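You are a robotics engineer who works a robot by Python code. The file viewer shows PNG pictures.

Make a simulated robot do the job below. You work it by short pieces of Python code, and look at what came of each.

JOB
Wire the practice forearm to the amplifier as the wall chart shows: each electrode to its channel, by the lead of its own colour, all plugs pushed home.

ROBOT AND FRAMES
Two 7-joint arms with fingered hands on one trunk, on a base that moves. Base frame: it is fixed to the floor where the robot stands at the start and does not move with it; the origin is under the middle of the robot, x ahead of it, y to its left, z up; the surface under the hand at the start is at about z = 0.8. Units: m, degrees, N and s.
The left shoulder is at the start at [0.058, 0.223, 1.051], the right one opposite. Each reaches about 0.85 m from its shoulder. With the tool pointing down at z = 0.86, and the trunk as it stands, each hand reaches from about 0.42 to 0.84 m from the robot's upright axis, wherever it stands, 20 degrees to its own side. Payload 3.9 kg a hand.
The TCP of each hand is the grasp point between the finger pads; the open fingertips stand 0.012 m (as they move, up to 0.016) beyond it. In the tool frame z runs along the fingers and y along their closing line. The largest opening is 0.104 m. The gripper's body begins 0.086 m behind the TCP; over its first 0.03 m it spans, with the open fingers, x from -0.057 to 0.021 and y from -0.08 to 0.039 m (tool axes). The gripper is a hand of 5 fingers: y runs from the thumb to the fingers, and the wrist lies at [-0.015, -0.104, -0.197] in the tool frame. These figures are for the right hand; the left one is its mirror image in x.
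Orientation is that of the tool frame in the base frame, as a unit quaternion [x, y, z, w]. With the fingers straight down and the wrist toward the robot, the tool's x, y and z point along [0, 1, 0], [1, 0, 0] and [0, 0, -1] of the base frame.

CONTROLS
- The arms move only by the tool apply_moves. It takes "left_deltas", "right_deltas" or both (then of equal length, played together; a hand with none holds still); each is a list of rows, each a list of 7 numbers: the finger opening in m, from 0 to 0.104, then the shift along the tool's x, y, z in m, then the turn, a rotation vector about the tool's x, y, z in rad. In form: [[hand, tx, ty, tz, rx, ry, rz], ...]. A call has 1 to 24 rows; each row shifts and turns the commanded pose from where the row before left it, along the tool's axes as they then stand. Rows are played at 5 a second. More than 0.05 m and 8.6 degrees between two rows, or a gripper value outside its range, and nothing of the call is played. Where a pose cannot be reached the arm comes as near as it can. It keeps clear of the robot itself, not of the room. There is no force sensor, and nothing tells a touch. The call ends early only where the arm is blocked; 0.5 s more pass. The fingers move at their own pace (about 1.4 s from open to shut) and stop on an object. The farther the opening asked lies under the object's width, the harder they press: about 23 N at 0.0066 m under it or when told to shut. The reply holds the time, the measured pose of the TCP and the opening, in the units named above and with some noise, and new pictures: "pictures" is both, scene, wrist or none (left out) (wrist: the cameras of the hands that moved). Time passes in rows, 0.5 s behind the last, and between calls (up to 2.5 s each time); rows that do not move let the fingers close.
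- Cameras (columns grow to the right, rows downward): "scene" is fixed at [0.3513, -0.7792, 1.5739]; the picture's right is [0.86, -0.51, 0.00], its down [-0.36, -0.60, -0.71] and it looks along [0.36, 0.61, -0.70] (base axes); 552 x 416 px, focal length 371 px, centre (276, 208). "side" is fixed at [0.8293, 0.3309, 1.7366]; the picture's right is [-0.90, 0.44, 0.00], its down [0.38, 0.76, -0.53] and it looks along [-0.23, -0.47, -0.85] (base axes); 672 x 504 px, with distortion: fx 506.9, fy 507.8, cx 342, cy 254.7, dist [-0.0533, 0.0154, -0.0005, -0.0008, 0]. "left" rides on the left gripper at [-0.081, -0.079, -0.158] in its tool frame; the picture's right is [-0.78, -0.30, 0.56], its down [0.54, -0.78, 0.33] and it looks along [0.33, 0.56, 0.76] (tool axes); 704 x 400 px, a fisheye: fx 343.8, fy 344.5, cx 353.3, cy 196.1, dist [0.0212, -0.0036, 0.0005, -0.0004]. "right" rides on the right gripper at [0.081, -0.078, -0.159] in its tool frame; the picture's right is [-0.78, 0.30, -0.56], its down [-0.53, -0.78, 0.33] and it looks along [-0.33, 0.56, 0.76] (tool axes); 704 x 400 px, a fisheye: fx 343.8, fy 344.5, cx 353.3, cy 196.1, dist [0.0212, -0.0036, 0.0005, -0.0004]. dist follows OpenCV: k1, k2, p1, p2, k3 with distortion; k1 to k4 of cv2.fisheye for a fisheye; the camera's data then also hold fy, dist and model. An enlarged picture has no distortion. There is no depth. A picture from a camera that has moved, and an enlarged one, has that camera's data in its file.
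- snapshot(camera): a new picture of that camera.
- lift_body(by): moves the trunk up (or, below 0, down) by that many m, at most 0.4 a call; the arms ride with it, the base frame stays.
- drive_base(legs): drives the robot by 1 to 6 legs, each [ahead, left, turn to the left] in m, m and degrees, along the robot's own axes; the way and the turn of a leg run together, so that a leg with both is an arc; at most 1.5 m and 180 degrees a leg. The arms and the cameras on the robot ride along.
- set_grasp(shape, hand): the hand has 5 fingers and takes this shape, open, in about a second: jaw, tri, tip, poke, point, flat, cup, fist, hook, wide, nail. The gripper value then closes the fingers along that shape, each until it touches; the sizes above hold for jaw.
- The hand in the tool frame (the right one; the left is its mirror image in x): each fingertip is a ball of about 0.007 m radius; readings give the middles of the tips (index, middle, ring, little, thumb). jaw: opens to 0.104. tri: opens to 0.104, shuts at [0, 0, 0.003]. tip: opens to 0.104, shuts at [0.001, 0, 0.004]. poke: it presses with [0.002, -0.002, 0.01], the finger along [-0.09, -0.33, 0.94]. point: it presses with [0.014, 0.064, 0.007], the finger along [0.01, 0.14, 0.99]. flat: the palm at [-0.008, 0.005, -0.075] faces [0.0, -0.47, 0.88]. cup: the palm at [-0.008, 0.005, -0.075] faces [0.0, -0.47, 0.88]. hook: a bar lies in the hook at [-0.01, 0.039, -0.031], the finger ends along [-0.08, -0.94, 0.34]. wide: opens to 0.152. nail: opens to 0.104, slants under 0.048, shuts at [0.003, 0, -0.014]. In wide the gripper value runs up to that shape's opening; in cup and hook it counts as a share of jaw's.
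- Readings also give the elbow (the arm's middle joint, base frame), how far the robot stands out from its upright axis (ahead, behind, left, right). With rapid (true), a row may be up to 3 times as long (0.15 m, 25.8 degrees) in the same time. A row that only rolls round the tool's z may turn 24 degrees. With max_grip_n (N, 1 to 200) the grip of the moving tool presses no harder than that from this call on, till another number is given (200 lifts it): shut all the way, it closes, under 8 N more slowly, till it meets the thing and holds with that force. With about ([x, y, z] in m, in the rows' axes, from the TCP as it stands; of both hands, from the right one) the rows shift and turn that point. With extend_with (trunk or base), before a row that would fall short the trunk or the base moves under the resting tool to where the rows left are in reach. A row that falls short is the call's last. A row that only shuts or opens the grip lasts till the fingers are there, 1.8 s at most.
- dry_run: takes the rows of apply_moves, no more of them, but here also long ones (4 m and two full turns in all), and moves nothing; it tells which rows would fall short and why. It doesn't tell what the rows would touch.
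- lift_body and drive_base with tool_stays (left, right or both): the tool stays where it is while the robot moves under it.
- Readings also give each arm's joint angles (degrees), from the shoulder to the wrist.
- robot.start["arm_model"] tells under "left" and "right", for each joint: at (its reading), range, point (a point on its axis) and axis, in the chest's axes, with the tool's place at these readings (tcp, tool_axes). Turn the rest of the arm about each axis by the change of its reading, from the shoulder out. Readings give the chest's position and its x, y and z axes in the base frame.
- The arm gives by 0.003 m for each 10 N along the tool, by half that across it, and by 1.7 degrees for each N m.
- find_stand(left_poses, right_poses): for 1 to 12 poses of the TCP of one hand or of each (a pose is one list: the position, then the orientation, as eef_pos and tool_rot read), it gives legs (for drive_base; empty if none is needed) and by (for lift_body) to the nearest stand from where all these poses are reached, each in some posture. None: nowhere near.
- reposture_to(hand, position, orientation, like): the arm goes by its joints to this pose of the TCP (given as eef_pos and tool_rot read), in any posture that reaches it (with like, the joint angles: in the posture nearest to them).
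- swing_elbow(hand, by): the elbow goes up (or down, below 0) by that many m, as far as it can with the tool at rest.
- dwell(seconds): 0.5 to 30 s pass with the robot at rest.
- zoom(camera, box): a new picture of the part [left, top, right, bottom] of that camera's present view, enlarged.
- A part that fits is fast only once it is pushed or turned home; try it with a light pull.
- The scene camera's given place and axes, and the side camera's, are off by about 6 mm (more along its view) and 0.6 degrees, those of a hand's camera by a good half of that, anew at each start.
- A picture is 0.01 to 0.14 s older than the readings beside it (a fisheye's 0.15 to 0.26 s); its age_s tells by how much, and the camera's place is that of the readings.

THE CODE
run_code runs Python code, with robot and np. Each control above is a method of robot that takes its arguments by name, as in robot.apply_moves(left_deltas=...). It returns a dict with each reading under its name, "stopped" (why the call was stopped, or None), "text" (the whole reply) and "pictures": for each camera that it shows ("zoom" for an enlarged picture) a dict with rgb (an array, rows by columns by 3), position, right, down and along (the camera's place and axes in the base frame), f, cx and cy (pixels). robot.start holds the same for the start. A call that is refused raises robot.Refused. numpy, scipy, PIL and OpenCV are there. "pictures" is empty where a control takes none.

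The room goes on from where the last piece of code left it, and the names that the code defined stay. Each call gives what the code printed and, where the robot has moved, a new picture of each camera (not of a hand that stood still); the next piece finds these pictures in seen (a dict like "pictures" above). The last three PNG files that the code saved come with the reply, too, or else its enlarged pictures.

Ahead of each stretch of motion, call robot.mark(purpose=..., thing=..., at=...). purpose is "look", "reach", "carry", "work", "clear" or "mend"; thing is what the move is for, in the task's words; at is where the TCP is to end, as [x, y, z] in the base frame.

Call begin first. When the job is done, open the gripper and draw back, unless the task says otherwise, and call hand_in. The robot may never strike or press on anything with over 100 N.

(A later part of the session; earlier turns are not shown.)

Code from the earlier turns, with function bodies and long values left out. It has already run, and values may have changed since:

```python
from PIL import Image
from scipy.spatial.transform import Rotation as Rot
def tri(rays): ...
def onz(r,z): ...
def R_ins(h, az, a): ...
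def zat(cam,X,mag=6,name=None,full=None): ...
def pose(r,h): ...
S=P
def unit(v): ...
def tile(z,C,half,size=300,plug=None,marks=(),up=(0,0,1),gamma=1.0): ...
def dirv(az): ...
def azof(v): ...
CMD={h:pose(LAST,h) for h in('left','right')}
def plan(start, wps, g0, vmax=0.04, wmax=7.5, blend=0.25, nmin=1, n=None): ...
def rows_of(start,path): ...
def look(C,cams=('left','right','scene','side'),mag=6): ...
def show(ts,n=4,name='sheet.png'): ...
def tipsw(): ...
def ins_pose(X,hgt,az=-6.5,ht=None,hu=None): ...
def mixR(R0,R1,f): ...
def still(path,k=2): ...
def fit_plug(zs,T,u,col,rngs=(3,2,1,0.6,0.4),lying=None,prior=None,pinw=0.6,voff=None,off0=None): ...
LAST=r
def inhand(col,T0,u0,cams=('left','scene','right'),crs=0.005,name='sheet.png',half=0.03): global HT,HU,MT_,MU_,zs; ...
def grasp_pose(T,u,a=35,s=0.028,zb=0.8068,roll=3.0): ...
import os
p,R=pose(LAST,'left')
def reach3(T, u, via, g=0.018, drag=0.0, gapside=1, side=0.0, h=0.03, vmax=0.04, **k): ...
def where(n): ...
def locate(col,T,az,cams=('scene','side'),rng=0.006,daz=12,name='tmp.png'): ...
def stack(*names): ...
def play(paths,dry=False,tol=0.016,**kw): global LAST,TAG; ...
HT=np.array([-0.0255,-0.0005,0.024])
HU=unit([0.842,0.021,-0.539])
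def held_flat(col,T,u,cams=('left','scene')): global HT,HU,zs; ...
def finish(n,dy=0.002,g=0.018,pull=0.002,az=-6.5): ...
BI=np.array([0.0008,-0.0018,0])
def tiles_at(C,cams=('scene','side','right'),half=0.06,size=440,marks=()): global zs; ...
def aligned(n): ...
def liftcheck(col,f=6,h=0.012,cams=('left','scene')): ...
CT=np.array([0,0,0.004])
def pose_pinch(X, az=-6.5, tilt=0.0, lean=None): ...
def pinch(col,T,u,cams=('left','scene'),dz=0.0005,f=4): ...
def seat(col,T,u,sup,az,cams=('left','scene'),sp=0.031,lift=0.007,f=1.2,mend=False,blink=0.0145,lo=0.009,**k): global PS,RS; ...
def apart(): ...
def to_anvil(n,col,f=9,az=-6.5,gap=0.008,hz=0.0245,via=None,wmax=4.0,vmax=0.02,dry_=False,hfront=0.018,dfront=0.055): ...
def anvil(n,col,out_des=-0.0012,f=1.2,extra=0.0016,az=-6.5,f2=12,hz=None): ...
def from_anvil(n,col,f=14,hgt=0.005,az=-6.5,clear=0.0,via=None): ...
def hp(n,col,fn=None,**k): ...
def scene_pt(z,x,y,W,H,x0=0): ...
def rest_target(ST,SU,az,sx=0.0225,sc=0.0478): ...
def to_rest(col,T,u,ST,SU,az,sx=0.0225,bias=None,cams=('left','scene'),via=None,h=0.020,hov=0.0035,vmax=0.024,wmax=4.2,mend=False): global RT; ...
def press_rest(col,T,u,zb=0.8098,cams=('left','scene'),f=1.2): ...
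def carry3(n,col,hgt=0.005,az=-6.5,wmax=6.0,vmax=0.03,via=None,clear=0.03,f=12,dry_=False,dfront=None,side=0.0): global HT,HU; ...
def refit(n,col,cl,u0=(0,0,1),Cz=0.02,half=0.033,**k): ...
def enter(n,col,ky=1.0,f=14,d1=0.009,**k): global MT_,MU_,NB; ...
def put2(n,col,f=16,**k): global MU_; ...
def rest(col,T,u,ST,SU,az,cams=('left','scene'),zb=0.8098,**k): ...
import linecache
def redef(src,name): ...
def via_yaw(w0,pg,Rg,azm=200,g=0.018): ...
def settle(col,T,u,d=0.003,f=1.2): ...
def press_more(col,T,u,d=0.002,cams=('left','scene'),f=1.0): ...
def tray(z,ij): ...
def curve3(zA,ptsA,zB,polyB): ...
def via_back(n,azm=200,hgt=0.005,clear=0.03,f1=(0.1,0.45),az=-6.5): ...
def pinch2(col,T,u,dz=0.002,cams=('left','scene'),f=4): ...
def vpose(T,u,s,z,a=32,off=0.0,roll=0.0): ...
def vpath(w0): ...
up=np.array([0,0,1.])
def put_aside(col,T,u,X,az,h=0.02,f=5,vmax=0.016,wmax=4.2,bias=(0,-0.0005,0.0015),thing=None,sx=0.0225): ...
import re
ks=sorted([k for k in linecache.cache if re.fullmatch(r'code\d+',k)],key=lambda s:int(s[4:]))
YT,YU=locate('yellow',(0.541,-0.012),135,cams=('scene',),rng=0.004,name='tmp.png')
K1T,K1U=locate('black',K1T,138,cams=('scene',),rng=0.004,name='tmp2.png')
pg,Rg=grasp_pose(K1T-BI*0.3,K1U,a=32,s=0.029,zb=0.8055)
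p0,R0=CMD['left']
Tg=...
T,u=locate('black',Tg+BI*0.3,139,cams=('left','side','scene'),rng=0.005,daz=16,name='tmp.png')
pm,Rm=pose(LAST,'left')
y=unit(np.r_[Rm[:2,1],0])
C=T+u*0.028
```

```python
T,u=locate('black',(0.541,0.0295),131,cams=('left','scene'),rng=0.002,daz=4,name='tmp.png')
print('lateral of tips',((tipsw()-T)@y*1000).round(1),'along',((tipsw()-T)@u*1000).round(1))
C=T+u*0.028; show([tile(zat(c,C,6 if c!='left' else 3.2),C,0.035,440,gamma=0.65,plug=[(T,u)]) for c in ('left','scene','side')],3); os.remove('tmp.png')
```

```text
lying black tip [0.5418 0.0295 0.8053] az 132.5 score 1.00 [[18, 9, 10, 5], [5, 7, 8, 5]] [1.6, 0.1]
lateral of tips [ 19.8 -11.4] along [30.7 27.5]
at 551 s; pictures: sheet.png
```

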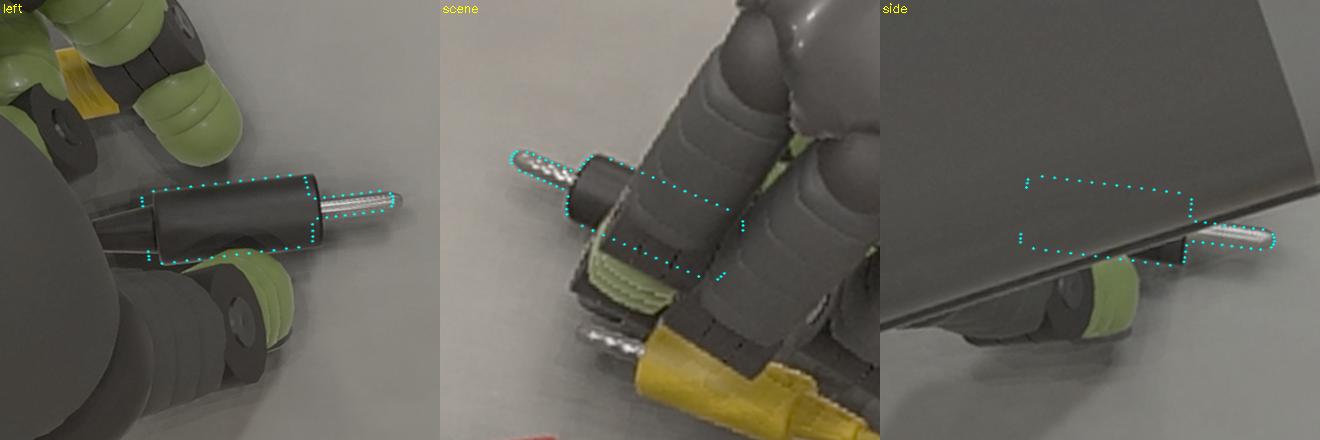

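```python
p0,R0=CMD['left']; Dz=Rot.from_rotvec([0,0,np.radians(-6.5)]).as_matrix(); R1=Dz@R0; p1=p0-y*0.0035+u*0.001
play({'left':[((p0+p1)/2+up*0.0012,mixR(R0,R1,0.6),0.018),(p1+up*0.0003,R1,0.015),(p1-up*0.0006,R1,0.009),(p1-up*0.0006,R1,0.0),(p1-up*0.0003,R1,0.0),(p1-up*0.0003,R1,0.0)]},max_grip_n=4.5)
print(LAST['left_fingertips'][0],LAST['left_fingertips'][4]); T,u=held_flat('black',T,u)
```

```text
left t 553.6 p [0.5646 0.0055 0.812 ] err mm [ 0.1 -1.   4.2] deg [ 0.23  0.07 -0.02] gap 0.0095 q [  82   30 -107   51  123 -103  -97] elbow [0.47 0.11 1.1 ]
[-0.0015, 0.0099, 0.0042] [0.0004, -0.0109, 0.0032]
[[10, 14, 10, 3], [6, 8, 8, 5]] T [0.544  0.0315 0.8055] az 129.5 pinch at 29.7 off [ 0.7 -0.9  0.9] apart 20.9 z [0.8087 0.8097]
at 554 s; pictures: scene, left, side, sheet.png
```

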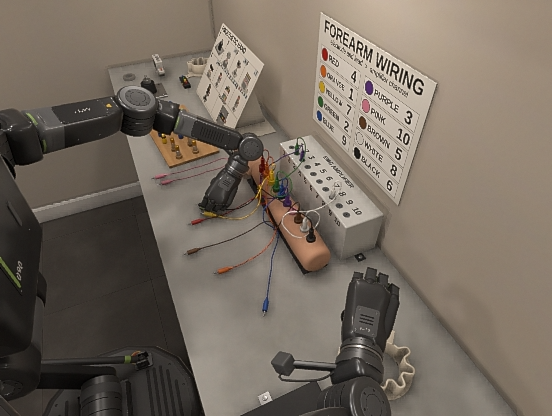

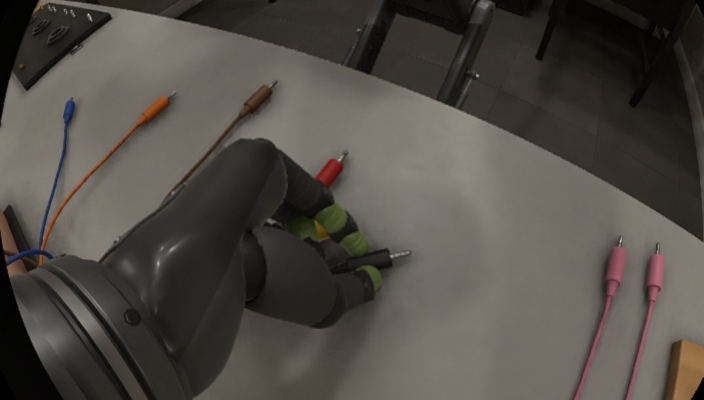

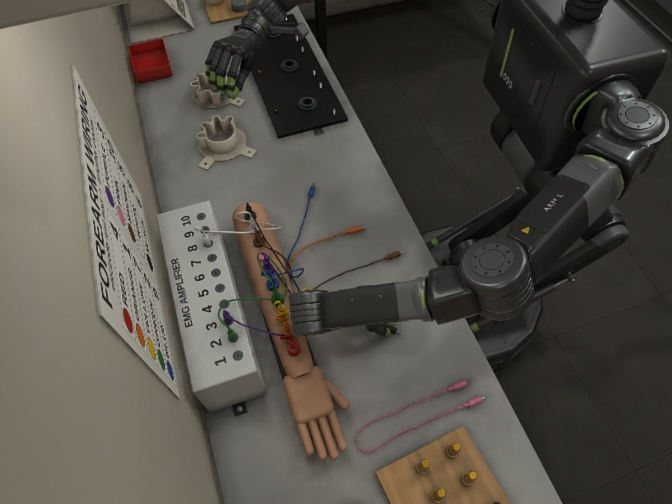

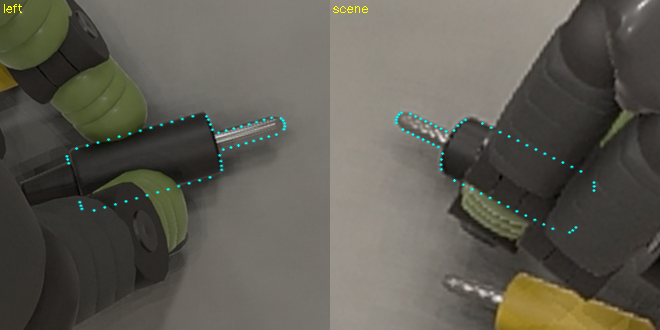

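```python
def to_back(col,T,u,ST,SU,sx=0.027,hov=0.0042,bias=(0,-0.0005,0.003),f=5,cams=('left','scene'),vmax=0.012,wmax=3.8,az=None,extra=0.001):
    global RT
    p0,R0=CMD['left']; pm,_=pose(LAST,'left'); s=(CT-HT)@HU; c=T+u*s; az=azof(-SU) if az is None else az
    D=Rot.from_rotvec([0,0,np.radians((az-azof(-u)+180)%360-180)]).as_matrix(); X=ST+SU*sx+up*0.0116; RT=(X,D@u)
    p1=X+D@(pm-c)-np.array(bias)+up*hov; R1=D@R0; zt=p1[2]+extra
    a=p0+(p1-p0)*0.15; a[2]=zt; b=p0+(p1-p0)*0.85; b[2]=zt
    robot.mark(purpose='carry',thing='%s plug onto a rest, to seat the pinch'%col,at=list(map(float,p1)))
    path=[(p0+up*0.0055,R0,0.0)]+still(plan((p0+up*0.0055,R0),[(a,mixR(R0,R1,0.15)),(b,mixR(R0,R1,0.9)),(p1,R1)],0.0,vmax=vmax,wmax=wmax),1)
    t=robot.dry_run(left_deltas=rows_of(CMD['left'],[path[len(path)//2],path[-1],(p1-up*0.009,R1,0.0)]))['text']
    if not t.startswith('every row'): print(t); raise RuntimeError('reach')
    play({'left':path},hold=True,max_grip_n=f); print(len(path),LAST['left_fingertips'][0],LAST['left_fingertips'][4])
    p,R=pose(LAST,'left'); T,u=inhand(col,p+R@HT,R@HU,cams=cams,crs=0.002,half=0.035)
    tw=tipsw(); y=unit(np.cross(up,SU)); c=T+u*((CT-HT)@HU)
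    print('plug - target',((c-X)*1000).round(1),'lateral %.1f'%((c-X)@y*1000),'tips lateral',((tw-X)@y*1000).round(1),'tips z',tw[:,2].round(4),'az %.1f pitch %.1f'%(azof(-u),np.degrees(np.arcsin(u[2]))))
    return T,u
T,u=to_back('black',T,u,YT,YU,cams=('left','scene','side'))
```

```text
left t 555.3 p [ 0.5623 -0.033   0.8268] err mm [-0.4 -0.5  2. ] deg [ 0.38 -0.1  -0.1 ] gap 0.0096 q [  82   29 -104   53  125 -102  -88] elbow [0.47 0.1  1.1 ]
8 [-0.0002, 0.0114, 0.0048] [0.0004, -0.0109, 0.0032]
[[15, 5, 11, 5], [10, 11, 8, 5], [6, 3, 4, 1]] voff [1.1, 0.0, 0.0]
in hand [-24.5  -1.9  21.7] [ 0.859  0.057 -0.509] lean 30.7 pinch at 30.3 off [ 1.4 -0.4  2.3] tips apart 22.4
plug - target [ 0.1 -0.8  3.2] lateral -0.5 tips lateral [-12.2  10. ] tips z [0.8222 0.8245] az 134.6 pitch -1.5
at 555 s; pictures: scene, left, side, sheet.png
```

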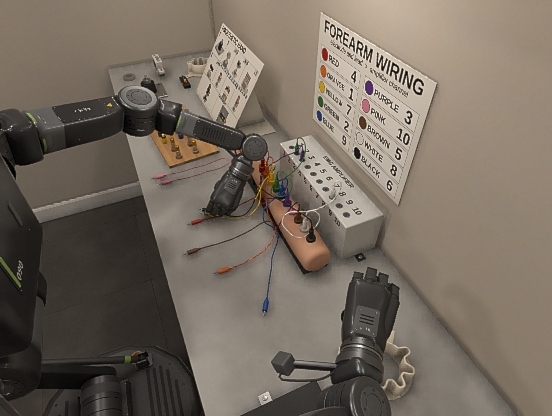

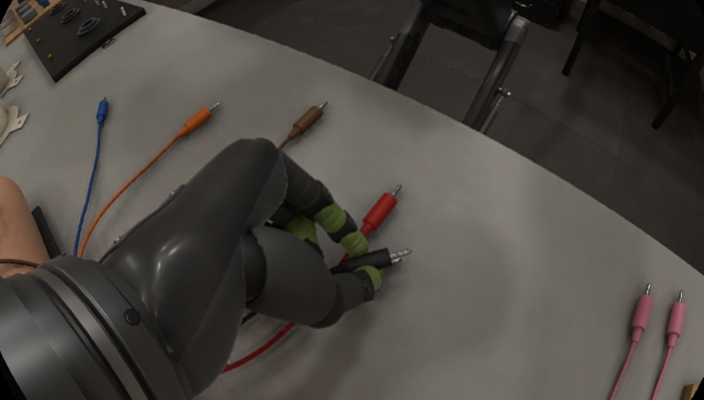

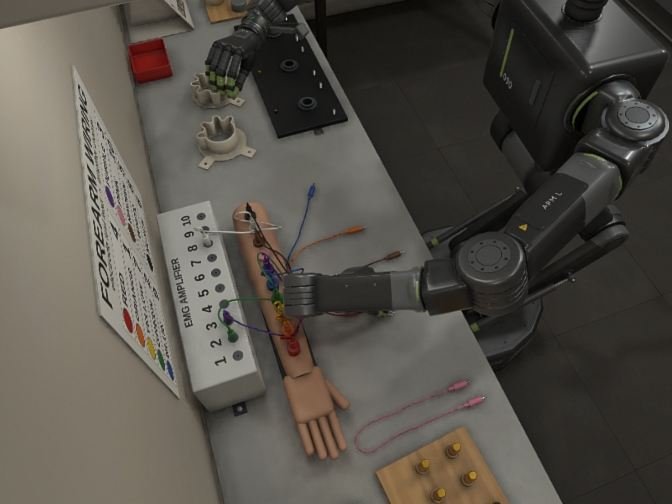

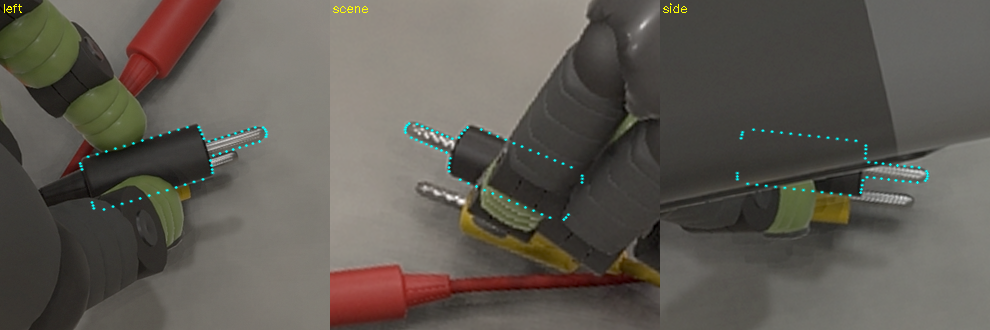

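```python
def press_back(col,T,u,SU,d=None,cams=('left','scene'),f=1.2,over=0.001):
    p0,R0=CMD['left']; X,_=RT; y=unit(np.cross(up,SU)); s=(CT-HT)@HU; c=T+u*s; e=y*np.clip((c-X)@y,-0.003,0.003)
    d=tipsw()[:,2].mean()-X[2]+over if d is None else d; print('down %.1f'%(d*1000))
    robot.mark(purpose='work',thing='%s plug: seat the pinch round its middle'%col,at=list(map(float,p0-up*d)))
    play({'left':[(p0-e*min(1,k*3)-up*d*k,R0,0.0) for k in (0.3,0.55,0.8,1,1)]},max_grip_n=f)
    print(LAST['left_fingertips'][0],LAST['left_fingertips'][4],'z',tipsw()[:,2].round(4))
    c=c-e; c[2]=X[2]; T,u=inhand(col,c-u*s,u,cams=cams,crs=0.002,half=0.03); c=T+u*s
    print('plug - target',((c-X)*1000).round(1),'lateral %.1f az %.1f pitch %.1f'%((c-X)@y*1000,azof(-u),np.degrees(np.arcsin(u[2])))); return T,u
T,u=press_back('black',T,u,YU,cams=('left','scene','side'))
```

```text
down 7.3
left t 556.8 p [ 0.5637 -0.0332  0.8214] err mm [ 0.6 -1.1  3.9] deg [ 0.3  -0.3  -0.13] gap 0.0099 q [  82   28 -104   52  124 -102  -89] elbow [0.47 0.1  1.09]
[-0.0012, 0.0115, 0.0037] [-0.0002, -0.0118, 0.003] z [0.8182 0.8197]
[[15, 7, 12, 0], [9, 8, 8, 2], [6, 1, 4, 0]] voff [0.6, 0.0, 0.0]
in hand [-26.   -2.9  20. ] [ 0.871  0.076 -0.485] lean 29.1 pinch at 30.4 off [ 1.1 -0.4  2. ] tips apart 23.3
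plug - target [ 0.5 -0.4 -2.3] lateral 0.1 az 133.6 pitch -3.1
at 557 s; pictures: scene, left, side, sheet.png
```

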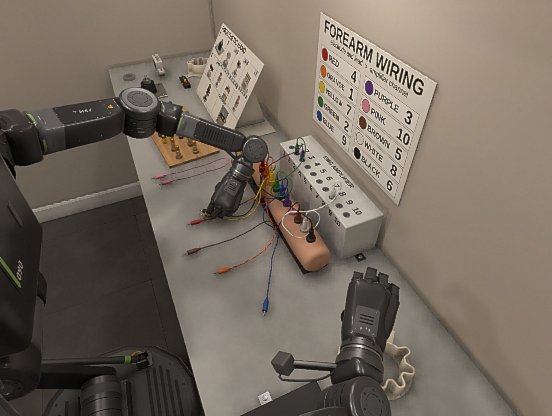

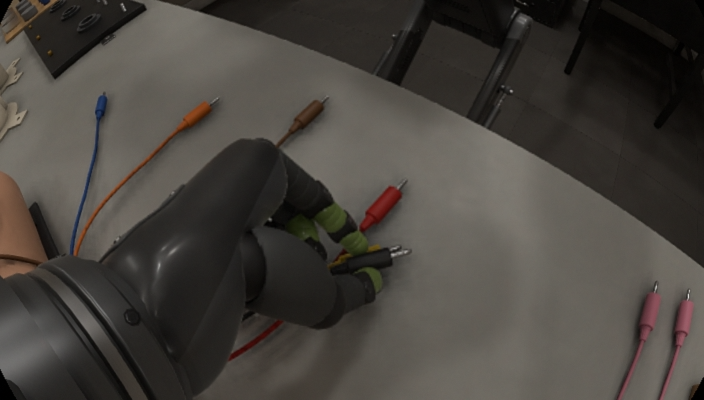

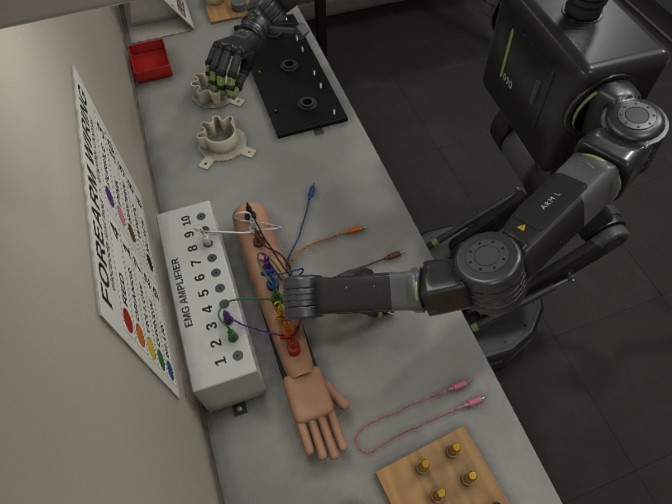

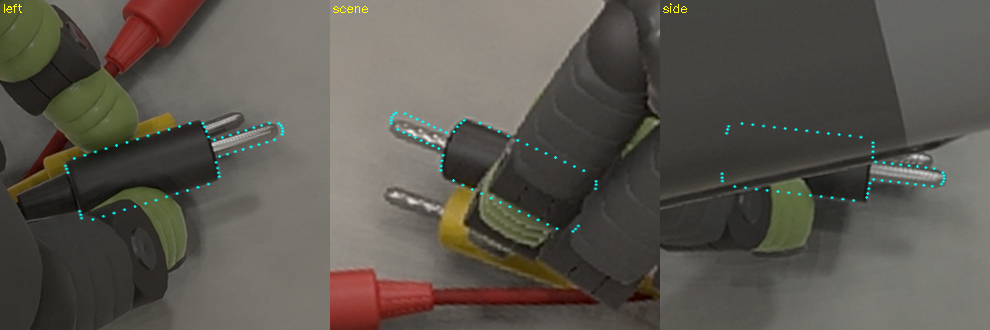

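```python
T,u=liftcheck('black',f=10,h=0.014,cams=('left','scene','side'))
```

```text
left t 558.3 p [ 0.5632 -0.0324  0.8329] err mm [ 0.1 -0.3  1.4] deg [ 0.47 -0.25 -0.04] gap 0.0078 q [  83   29 -105   54  126 -102  -88] elbow [0.47 0.11 1.11]
[-0.0018, 0.0111, 0.0038] [-0.0005, -0.0109, 0.0034]
[[14, 4, 10, 5], [9, 8, 8, 5], [7, 14, 4, 3]] voff [0.6, 0.0, 0.0]
in hand [-25.   -2.9  21. ] [ 0.841  0.069 -0.537] lean 32.5 pinch at 29.6 off [ 1.  -1.   1.5] tips apart 22.0
at 558 s; pictures: scene, left, side, sheet.png
```

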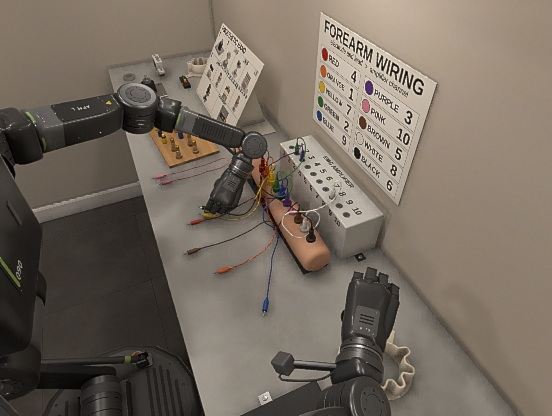

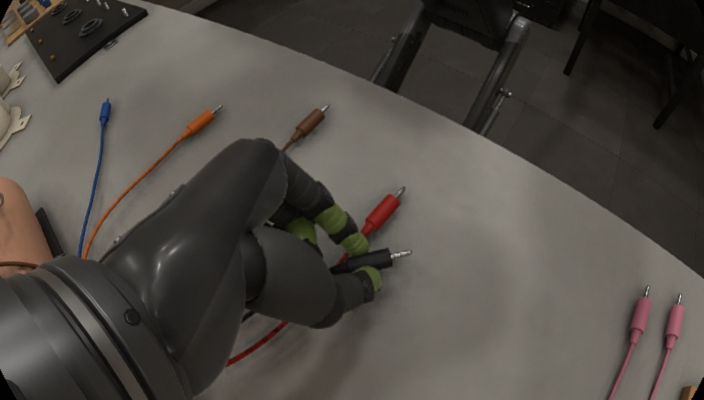

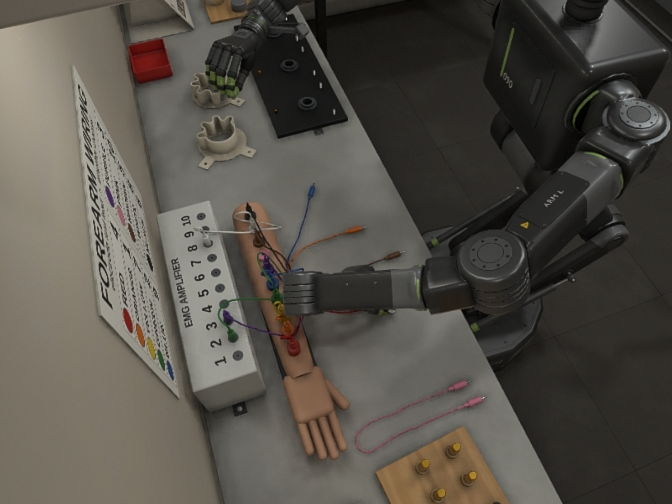

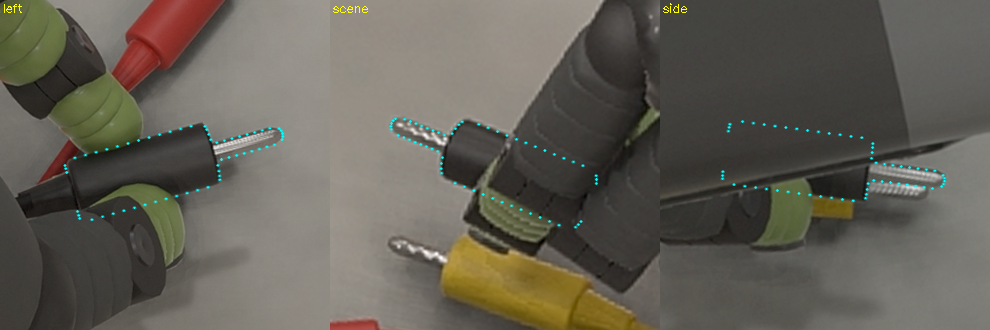

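```python
def carryA(n,col,vias,hgt=0.005,az=-6.5,short=0.04,clear=0.022,f=12,skew=0.05,vmax=0.024,wmax=5.5,lifted=True,zc=None):
    global HT,HU,PE
    p0,R0=CMD['left']; s=(CT-HT)@HU; c=HT+HU*s; c[1]=-0.0003; hu=unit([HU[0],skew,HU[2]]); ht=c-hu*s
    p1,R1=ins_pose(S[n],hgt,az=az,ht=ht,hu=hu); p1=p1+[-0.0005,0.0006,-0.001]; PE=(p1,R1); pl=p0+up*(0 if lifted else 0.014)
    wps=[(np.array(p,float),mixR(R0,R1,k)) for p,k in vias]+[(p1-dirv(az)*short+up*clear,R1)]
    path=([] if lifted else [(p0+up*0.001,R0,0.0),(p0+up*0.005,R0,0.0),(pl,R0,0.0)])+plan((pl,R0),wps,0.0,vmax=vmax,wmax=wmax,blend=0.5)
    r=play({'left':path+[(p1,R1,0.0),(p1-up*0.03,R1,0.0)]},dry=True)
    if not r['text'].startswith('every row'): raise RuntimeError('reach')
    robot.mark(purpose='carry',thing='%s plug to %s'%(col,where(n)),at=list(map(float,p1)))
    r=play({'left':path},max_grip_n=f,hold=True); HT,HU=ht,hu; print(len(path),r['left_fingertips'][0],r['left_fingertips'][4])
def tension_view(C=(0.74,-0.14,0.92),half=0.11):
    C=np.array(C); show([tile(zat(c,C,3.5 if c!='left' else 1.6),C,half,440,gamma=0.7) for c in ('scene','right','side')],3,'tmp.png')
carryA(6,'black',[((0.59,-0.08,0.915),0.45),((0.665,-0.145,0.99),1.0),((0.745,-0.17,0.993),1.0)],f=11)
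p,R=pose(LAST,'left'); T,u=inhand('black',p+R@HT,R@HU,cams=('left','scene','right','side'),crs=0.004); tension_view(); stack('sheet.png','tmp.png')
```

```text
DRY 26 every row is in reach
left fingertips at the last pose, as now bent (base frame): [[0.826, -0.199, 0.936], [0.782, -0.178, 0.975], [0.786, -0.175, 0.993], [0.788, -0.173, 1.004], [0.828, -0.177, 0.936]]
left t 563.6 p [ 0.7848 -0.1836  0.9894] err mm [-0.1 -2.1  2.7] deg [ 0.29 -0.22 -0.27] gap 0.0 q [  95   42 -103   86   74  -13  -48] elbow [0.45 0.17 1.17]
Traceback (most recent call last):
  File "code256", line 13, in <module>
    carryA(6,'black',[((0.59,-0.08,0.915),0.45),((0.665,-0.145,0.99),1.0),((0.745,-0.17,0.993),1.0)],f=11)
    ~~~~~~^^^^^^^^^^^^^^^^^^^^^^^^^^^^^^^^^^^^^^^^^^^^^^^^^^^^^^^^^^^^^^^^^^^^^^^^^^^^^^^^^^^^^^^^^^^^^^^^
  File "code256", line 10, in carryA
    r=play({'left':path},max_grip_n=f,hold=True); HT,HU=ht,hu; print(len(path),r['left_fingertips'][0],r['left_fingertips'][4])
RuntimeError: plug lost
at 564 s; pictures: scene, left, side
```

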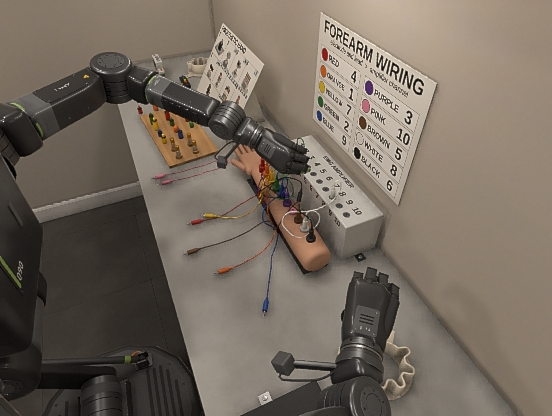

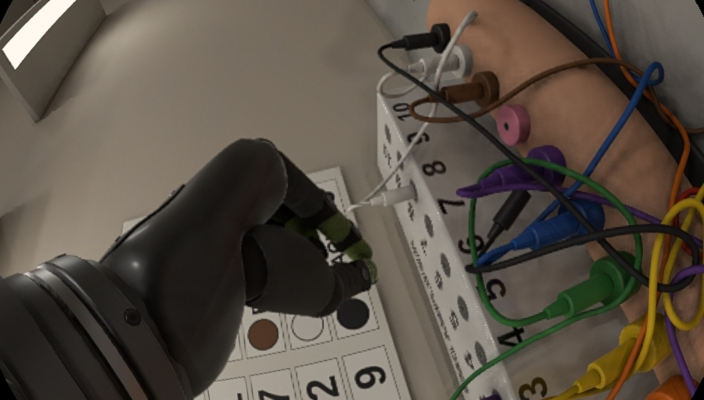

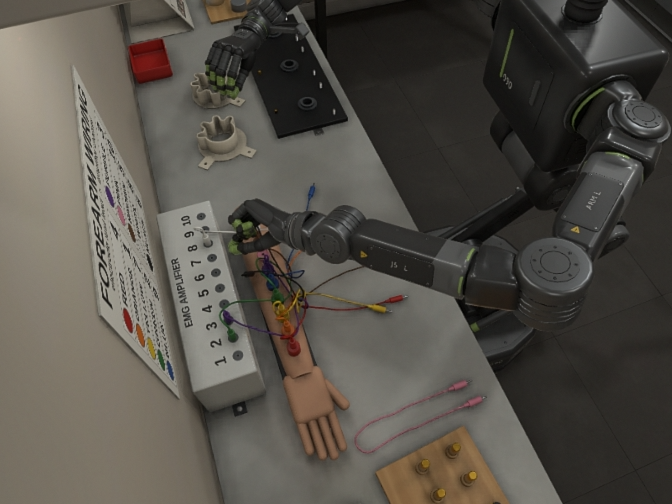

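```python
C=np.array([0.76,-0.15,0.905])
zz_={c:zat(c,C,5 if c!='left' else 2.0) for c in ('scene','right','side','left')}
show([tile(z,C,0.085,660,gamma=0.65) for z in zz_.values()],2)
```

```text
at 565 s; pictures: sheet.png
```

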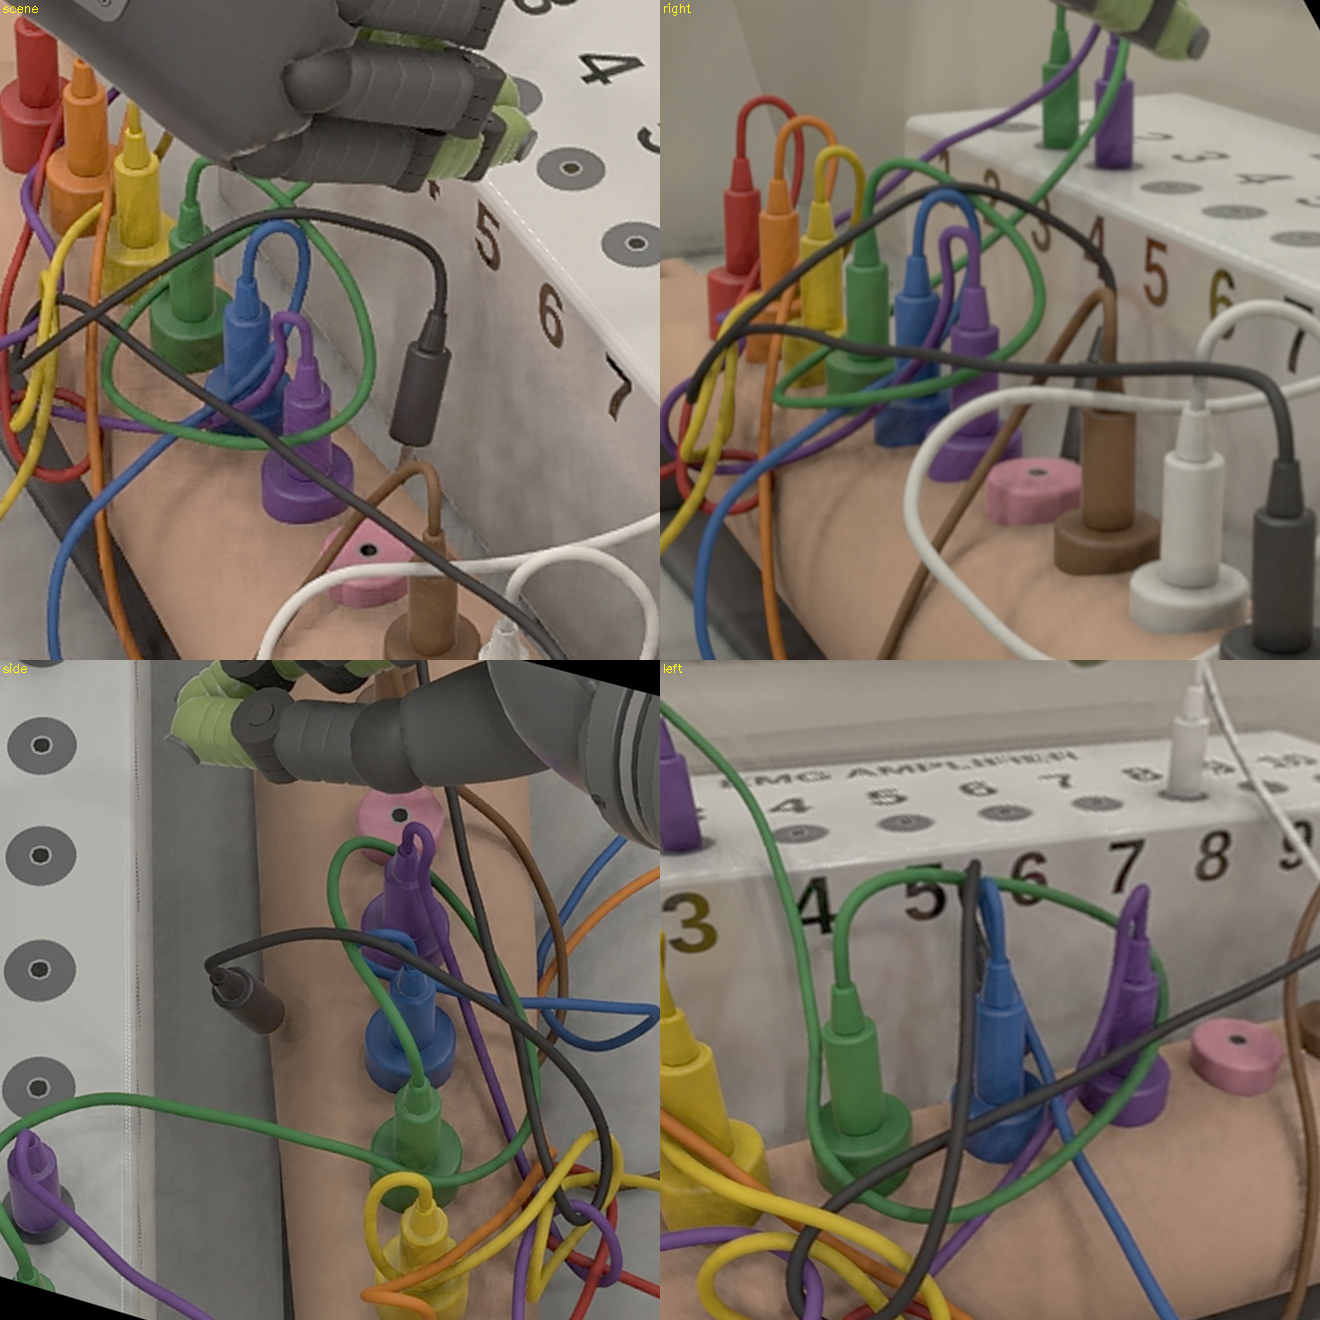

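```python
def tri_pts(pts):
    return tri([tray(z,ij) for z,ij in pts])
rt=tri_pts([(zz_['scene'],(440,315)),(zz_['side'],(216,975-660))])
bt=tri_pts([(zz_['scene'],(411,437)),(zz_['side'],(266,1017-660))])
print(rt,bt)
```

```text
(array([ 0.7882, -0.1595,  0.9033]), [np.float64(0.00010278584859283551), np.float64(0.0001027858485930019)]) (array([ 0.7756, -0.1645,  0.8702]), [np.float64(0.0005253011286891059), np.float64(0.0005253011286895026)])
at 565 s; pictures: none, as the robot has not moved
```

```python
u0=unit(rt[0]-bt[0]); T0=bt[0]-u0*0.014
zs=look(T0+u0*0.027,('scene','side','right')); zz=[zs['scene'],zs['side']]
T,u,q=fit_plug(zz,T0,u0,'black',rngs=(1.5,1,0.6,0.4),voff=[0.15,0.15]); print(T,u,q,np.degrees(np.arccos(u[2])))
PT,PU=T,u
show([tile(z,T+u*0.027,0.04,440,plug=(T,u),gamma=0.6) for z in zs.values()],3)
for s in (0.014,0.03,0.04,0.05): print(s,(T+u*s).round(4))
print(S['blue'],S['purple'],S[5],S[6],CMD['left'][0],LAST['left_joint angles'])
```

```text
[ 0.7706 -0.1671  0.8576] [0.341  0.1659 0.9253] [[24, 12, 10, 1], [21, 11, 9, 0]] 22.28579711446296
0.014 [ 0.7754 -0.1648  0.8706]
0.03 [ 0.7809 -0.1622  0.8854]
0.04 [ 0.7843 -0.1605  0.8946]
0.05 [ 0.7877 -0.1588  0.9039]
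[ 0.7398 -0.1425  0.8901] [ 0.736  -0.1762  0.8901] [ 0.8333 -0.1531  0.9282] [ 0.8294 -0.1869  0.9282] [ 0.7849 -0.1815  0.9867] [95.2, 41.8, -103.0, 85.9, 74.3, -12.8, -47.6]
at 565 s; pictures: sheet.png
```

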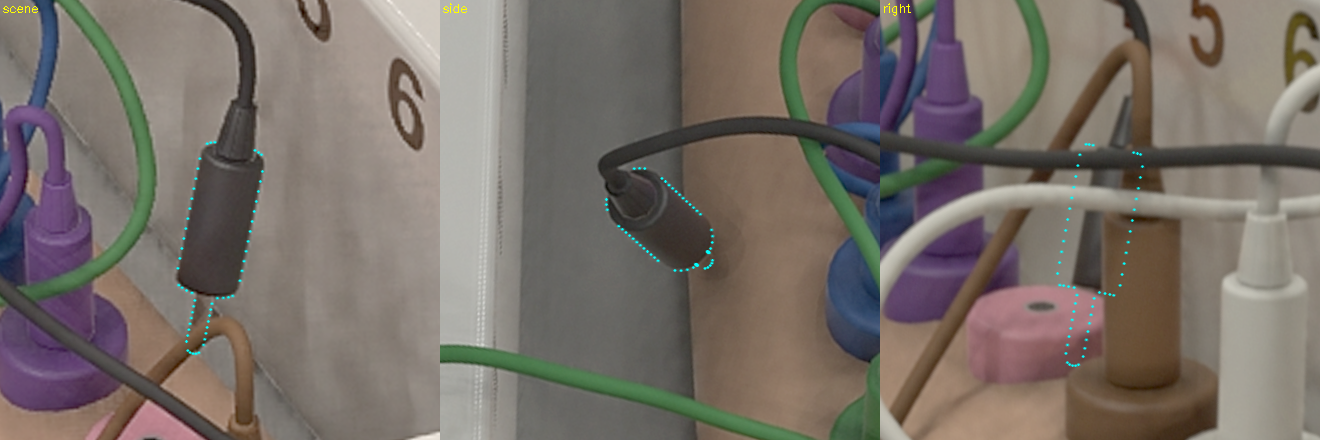

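```python
print('cable'); CB=curve3(zz_['side'],[(212,962-660),(222,951-660),(245,942-660),(275,936-660),(310,933-660),(345,935-660),(400,949-660),(460,982-660),(520,1015-660)],zz_['scene'],[(440,315),(442,285),(437,258),(420,238),(390,226),(350,218),(310,212),(270,214),(230,227),(180,253),(120,292),(60,335),(15,368)])
pm,Rm=pose(LAST,'left'); Ch=pm+Rm@np.array([0.015,0,-0.04]); ft=pm+np.array(LAST['left_fingertips'])@Rm.T; print(LAST['left_fingertips'])
zh={c:zat(c,Ch,6 if c!='left' else 2.0) for c in ('scene','right','side','left')}
show([tile(z,Ch,0.065,660,gamma=0.6,marks=[ft]) for z in zh.values()],2)
```

```text
cable
[ 0.79  -0.154  0.919] 0.0
[ 0.786 -0.162  0.91 ] 0.0
[ 0.781 -0.152  0.93 ] 0.1
[ 0.774 -0.15   0.935] 0.2
[ 0.765 -0.147  0.939] 0.3
[ 0.757 -0.144  0.941] 0.0
[ 0.744 -0.138  0.941] 0.0
[ 0.73  -0.131  0.933] 0.2
[ 0.715 -0.125  0.923] 0.4
[[-0.0005, 0.0064, 0.0043], [0.0079, -0.0043, -0.0476], [0.0253, -0.0067, -0.0565], [0.0355, -0.008, -0.0619], [-0.0003, -0.006, 0.0027]]
at 565 s; pictures: sheet.png
```

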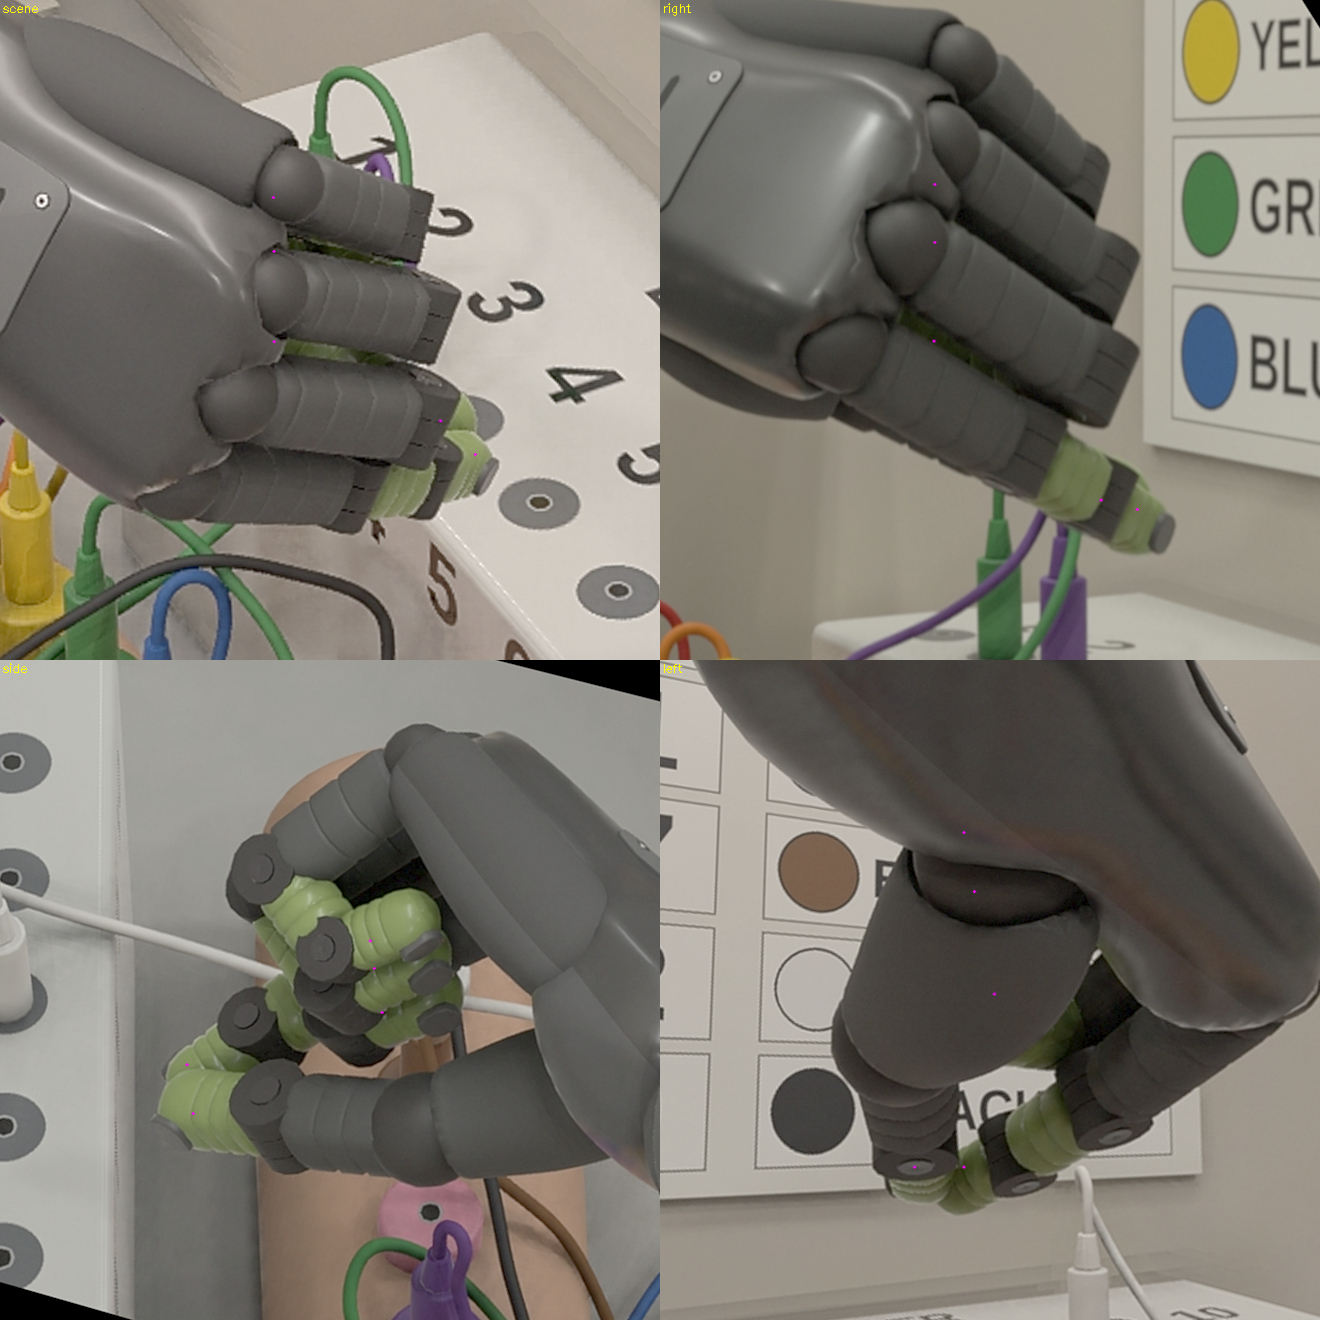

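```python
pm,Rm=pose(LAST,'left')
def tl(pts):
    X,e=tri([tray(zh[c],(ij[0]%660,ij[1]%660)) for c,ij in pts.items()]); return (Rm.T@(X-pm)*1000).round(1),(np.array(e)*1000).round(1)
J={'thumb IP':{'side':(268,1115),'left':(914,1158)},'thumb MCP':{'side':(415,1130),'left':(880,1050)},'thumb tip':{'side':(190,1108),'left':(915,1180)},
   'thumb base':{'side':(590,1085),'left':(1000,905)},
   'index DIP':{'side':(258,1028),'left':(1015,1158),'scene':(440,487),'right':(1108,500)},'index PIP':{'left':(1100,1105),'scene':(362,495),'right':(1038,455)},'index MCP':{'scene':(205,485),'right':(842,355),'left':(1235,975)},
   'mid PIP':{'scene':(425,428),'right':(1105,375)},'mid MCP':{'scene':(240,402),'right':(910,245)},
   'ring PIP':{'scene':(435,322),'right':(1108,275)},'ring MCP':{'scene':(295,290),'right':(962,140)},
   'little PIP':{'scene':(413,225),'right':(1082,185),'side':(264,885)},'little MCP':{'scene':(295,185),'right':(965,62),'side':(420,765)}}
for k,v in J.items(): print(k,*tl(v))
# amplifier's front top edge
for ij in ((133,700-660),(130,1000-660),(128,1280-660)):
    X=onz(tray(zz_['side'],ij),0.928); print('amp edge',X.round(4),'ahead of the holes %.1f'%((X-S[5])@dirv(-6.5)*1000))
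for ij in ((480,200),(560,295),(640,388)):
    X=onz(tray(zz_['scene'],ij),0.928); print('amp edge',X.round(4),'ahead of the holes %.1f'%((X-S[5])@dirv(-6.5)*1000))
print('green loop'); GL=curve3(zz_['side'],[(415,1065-660),(385,1010-660),(350,955-660),(334,900-660),(345,855-660)],zz_['scene'],[(190,200),(197,168),(220,162),(260,185),(305,225),(345,280),(368,340),(362,400),(330,433)])
```

```text
thumb IP [ -5.1 -10.6 -11.9] [1.4 1.4]
thumb MCP [ -3.1 -27.4 -47.2] [1.5 1.5]
thumb tip [-1.9 -4.5  4.8] [1.1 1.1]
thumb base [ -8.  -24.9 -85.3] [1.4 1.4]
index DIP [-5.5 14.  -7.6] [2.  1.1 0.9 1.8]
index PIP [ -7.   22.7 -30.3] [0.4 1.7 1.5]
index MCP [-10.2  26.5 -73.9] [2.3 1.4 1.8]
mid PIP [ 11.9  29.  -29.2] [1.7 1.7]
mid MCP [ 10.2  34.9 -78.6] [1.5 1.5]
ring PIP [ 30.9  21.8 -34.4] [1.2 1.2]
ring MCP [ 33.2  31.6 -77.6] [0.9 0.9]
little PIP [ 44.8   9.2 -42.2] [0.8 2.6 2.3]
little MCP [ 48.7  19.2 -80.3] [0.2 2.1 1.9]
amp edge [ 0.8003 -0.2314  0.928 ] ahead of the holes -23.9
amp edge [ 0.8118 -0.1409  0.928 ] ahead of the holes -22.7
amp edge [ 0.8215 -0.0638  0.928 ] ahead of the holes -21.8
amp edge [ 0.806  -0.1508  0.928 ] ahead of the holes -27.3
amp edge [ 0.8014 -0.1926  0.928 ] ahead of the holes -27.2
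amp edge [ 0.7974 -0.2315  0.928 ] ahead of the holes -26.7
green loop
[ 0.745 -0.109  0.933] 0.0
[ 0.751 -0.121  0.942] 0.2
[ 0.752 -0.168  0.891] 0.0
[ 0.755 -0.173  0.911] 0.0
[ 0.753 -0.172  0.934] 0.0
at 565 s; pictures: none, as the robot has not moved
```

```python
def hand_spheres(g=0.02):
    k=(g/2+0.007-0.006)
    ch={'thumb':[((0,-0.006-k,0.003),0.007),((-0.004,-0.011-k*0.9,-0.012),0.009),((-0.003,-0.027-k*0.5,-0.047),0.010),((-0.008,-0.025-k*0.1,-0.085),0.015)],
        'index':[((0,0.006+k,0.004),0.007),((-0.004,0.014+k*0.9,-0.008),0.008),((-0.007,0.023+k*0.65,-0.030),0.009),((-0.010,0.0265,-0.074),0.010)],
        'mid':[((0.008,-0.004,-0.055),0.007),((0.010,0.001,-0.034),0.008),((0.012,0.029,-0.029),0.010),((0.010,0.035,-0.078),0.009)],
        'ring':[((0.025,-0.007,-0.06),0.007),((0.028,-0.003,-0.039),0.008),((0.031,0.022,-0.034),0.010),((0.033,0.032,-0.078),0.009)],
        'little':[((0.036,-0.008,-0.065),0.007),((0.040,-0.007,-0.047),0.008),((0.045,0.009,-0.042),0.010),((0.049,0.019,-0.08),0.009)],
        'palm':[((-0.005,0.012,-0.085),0.016),((0.04,0.005,-0.095),0.016)]}
    P=[];Rr=[];N=[]
    for n,c in ch.items():
        for (a,ra),(b,rb) in zip(c[:-1],c[1:]):
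            for t in np.linspace(0,1,6): P.append(np.array(a)*(1-t)+np.array(b)*t); Rr.append(ra*(1-t)+rb*t); N.append(n)
    return np.array(P),np.array(Rr),N
fw=dirv(-6.5)
def d_amp(P):
    a=-((P-S[5])@fw+0.027); b=P[:,2]-0.928
    return np.where((a>0)&(b>0),np.hypot(a,b),np.maximum(a,b))
def d_plugs(P,names):
    d=np.full(len(P),9.)
    for n in names:
        r=np.hypot(*(P-S[n])[:,:2].T); h=P[:,2]-S[n][2]
        for rr,hh in ((0.0058,0.026),(0.0033,0.036),(0.012,0.0)):
            a=r-rr; b=h-hh; d=np.minimum(d,np.where((a>0)&(b>0),np.hypot(a,b),np.maximum(a,b)))
    return d
cb=np.array([PT+PU*0.05,[0.7895,-0.157,0.913],[0.788,-0.1545,0.922],[0.781,-0.152,0.930],[0.774,-0.150,0.935],[0.765,-0.147,0.939],[0.757,-0.144,0.941],[0.744,-0.138,0.941],[0.73,-0.131,0.933]])
t=np.linspace(0,len(cb)-1,40); CBP=np.c_[[np.interp(t,range(len(cb)),cb[:,i]) for i in range(3)]].T
EL=['red','orange','yellow','green','blue','purple','brown','white','black']
def RH(th,yaw,roll):
    R=R_ins('left',yaw,th); return R@Rot.from_rotvec([np.radians(roll),0,0]).as_matrix()
def score(th,yaw,roll,s,g=0.02,pr=False,back=(0,)):
    R=RH(th,yaw,roll); p=PT+PU*s-R@CT; H,Rr,N=hand_spheres(g); out=[]
    P=p+H@R.T; da=d_amp(P)-Rr; dp=d_plugs(P,EL)-Rr; dc=np.linalg.norm(P[:,None]-CBP[None],axis=2).min(1)-Rr-0.00175
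    hu=R.T@PU
    if pr: print('amp %.1f %s plugs %.1f %s cable %.1f %s'%(da.min()*1e3,N[da.argmin()],dp.min()*1e3,N[dp.argmin()],dc.min()*1e3,N[dc.argmin()]),'skew %.1f lean %.1f'%(np.degrees(np.arcsin(hu[1])),np.degrees(np.arctan2(-hu[2],hu[0]))))
    return da.min(),dp.min(),dc.min(),np.degrees(np.arcsin(hu[1]))
res=[]
for s in (0.030,0.033,0.036):
  for th in range(45,86,5):
    for yaw in range(-30,36,6):
      for roll in range(-15,16,3):
        a,b,c,sk=score(th,yaw,roll,s); res.append((min(a-0.001,b,c+0.001,(9-abs(sk))*0.001),s,th,yaw,roll))
res.sort(reverse=True)
for s in (0.030,0.033,0.036):
    for r in [r for r in res if r[1]==s][:5]: print(np.round(r,4),end=' '); score(r[2],r[3],r[4],r[1],pr=True)
```

```text
[ -0.0003   0.03    60.     -30.     -15.    ] amp 8.3 ring plugs 0.5 index cable -1.3 mid skew -7.1 lean 49.3
[ -0.0008   0.03    60.     -24.     -15.    ] amp 9.5 ring plugs -0.8 index cable -1.0 mid skew -6.0 lean 47.3
[-0.0009  0.03   45.     30.      6.    ] amp 2.0 ring plugs -0.9 thumb cable 8.9 ring skew -0.8 lean 22.8
[-0.0009  0.03   65.     -6.     -3.    ] amp 3.6 ring plugs 3.1 index cable -1.9 mid skew -9.4 lean 46.2
[ -0.001   0.03   60.    -18.    -15.   ] amp 10.7 ring plugs -1.0 index cable -1.3 mid skew -4.7 lean 45.5
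[  0.0002   0.033   55.     -30.     -15.    ] amp 7.6 thumb plugs 0.2 index cable -0.8 index skew -8.0 lean 44.6
[-0.0005  0.033  45.     24.     12.    ] amp 0.5 ring plugs -0.4 thumb cable 11.6 ring skew -5.3 lean 22.1
[-0.0007  0.033  60.     -6.     -3.    ] amp 8.3 ring plugs 0.5 index cable -1.7 mid skew -9.6 lean 41.2
[-0.0008  0.033  65.      0.     -3.    ] amp 2.7 ring plugs 8.2 index cable -1.8 thumb skew -7.4 lean 45.1
[ -0.0011   0.033   55.     -30.     -12.    ] amp 8.0 thumb plugs -1.1 index cable -1.3 mid skew -10.1 lean 44.3
[-0.0001  0.036  65.      0.     -3.    ] amp 4.2 ring plugs 10.0 index cable -1.1 mid skew -7.4 lean 45.1
[-0.0001  0.036  45.     24.     12.    ] amp 1.4 ring plugs -0.1 thumb cable 11.8 ring skew -5.3 lean 22.1
[-0.0005  0.036  70.      6.     -3.    ] amp 0.5 ring plugs 12.2 thumb cable -1.0 mid skew -5.2 lean 49.1
[-0.0005  0.036  70.      0.     -3.    ] amp 1.1 ring plugs 14.2 index cable -1.5 mid skew -7.3 lean 50.1
[-0.0008  0.036  45.     30.      9.    ] amp 1.1 mid plugs -0.8 thumb cable 10.8 ring skew -1.9 lean 22.7
at 565 s; pictures: none, as the robot has not moved
```

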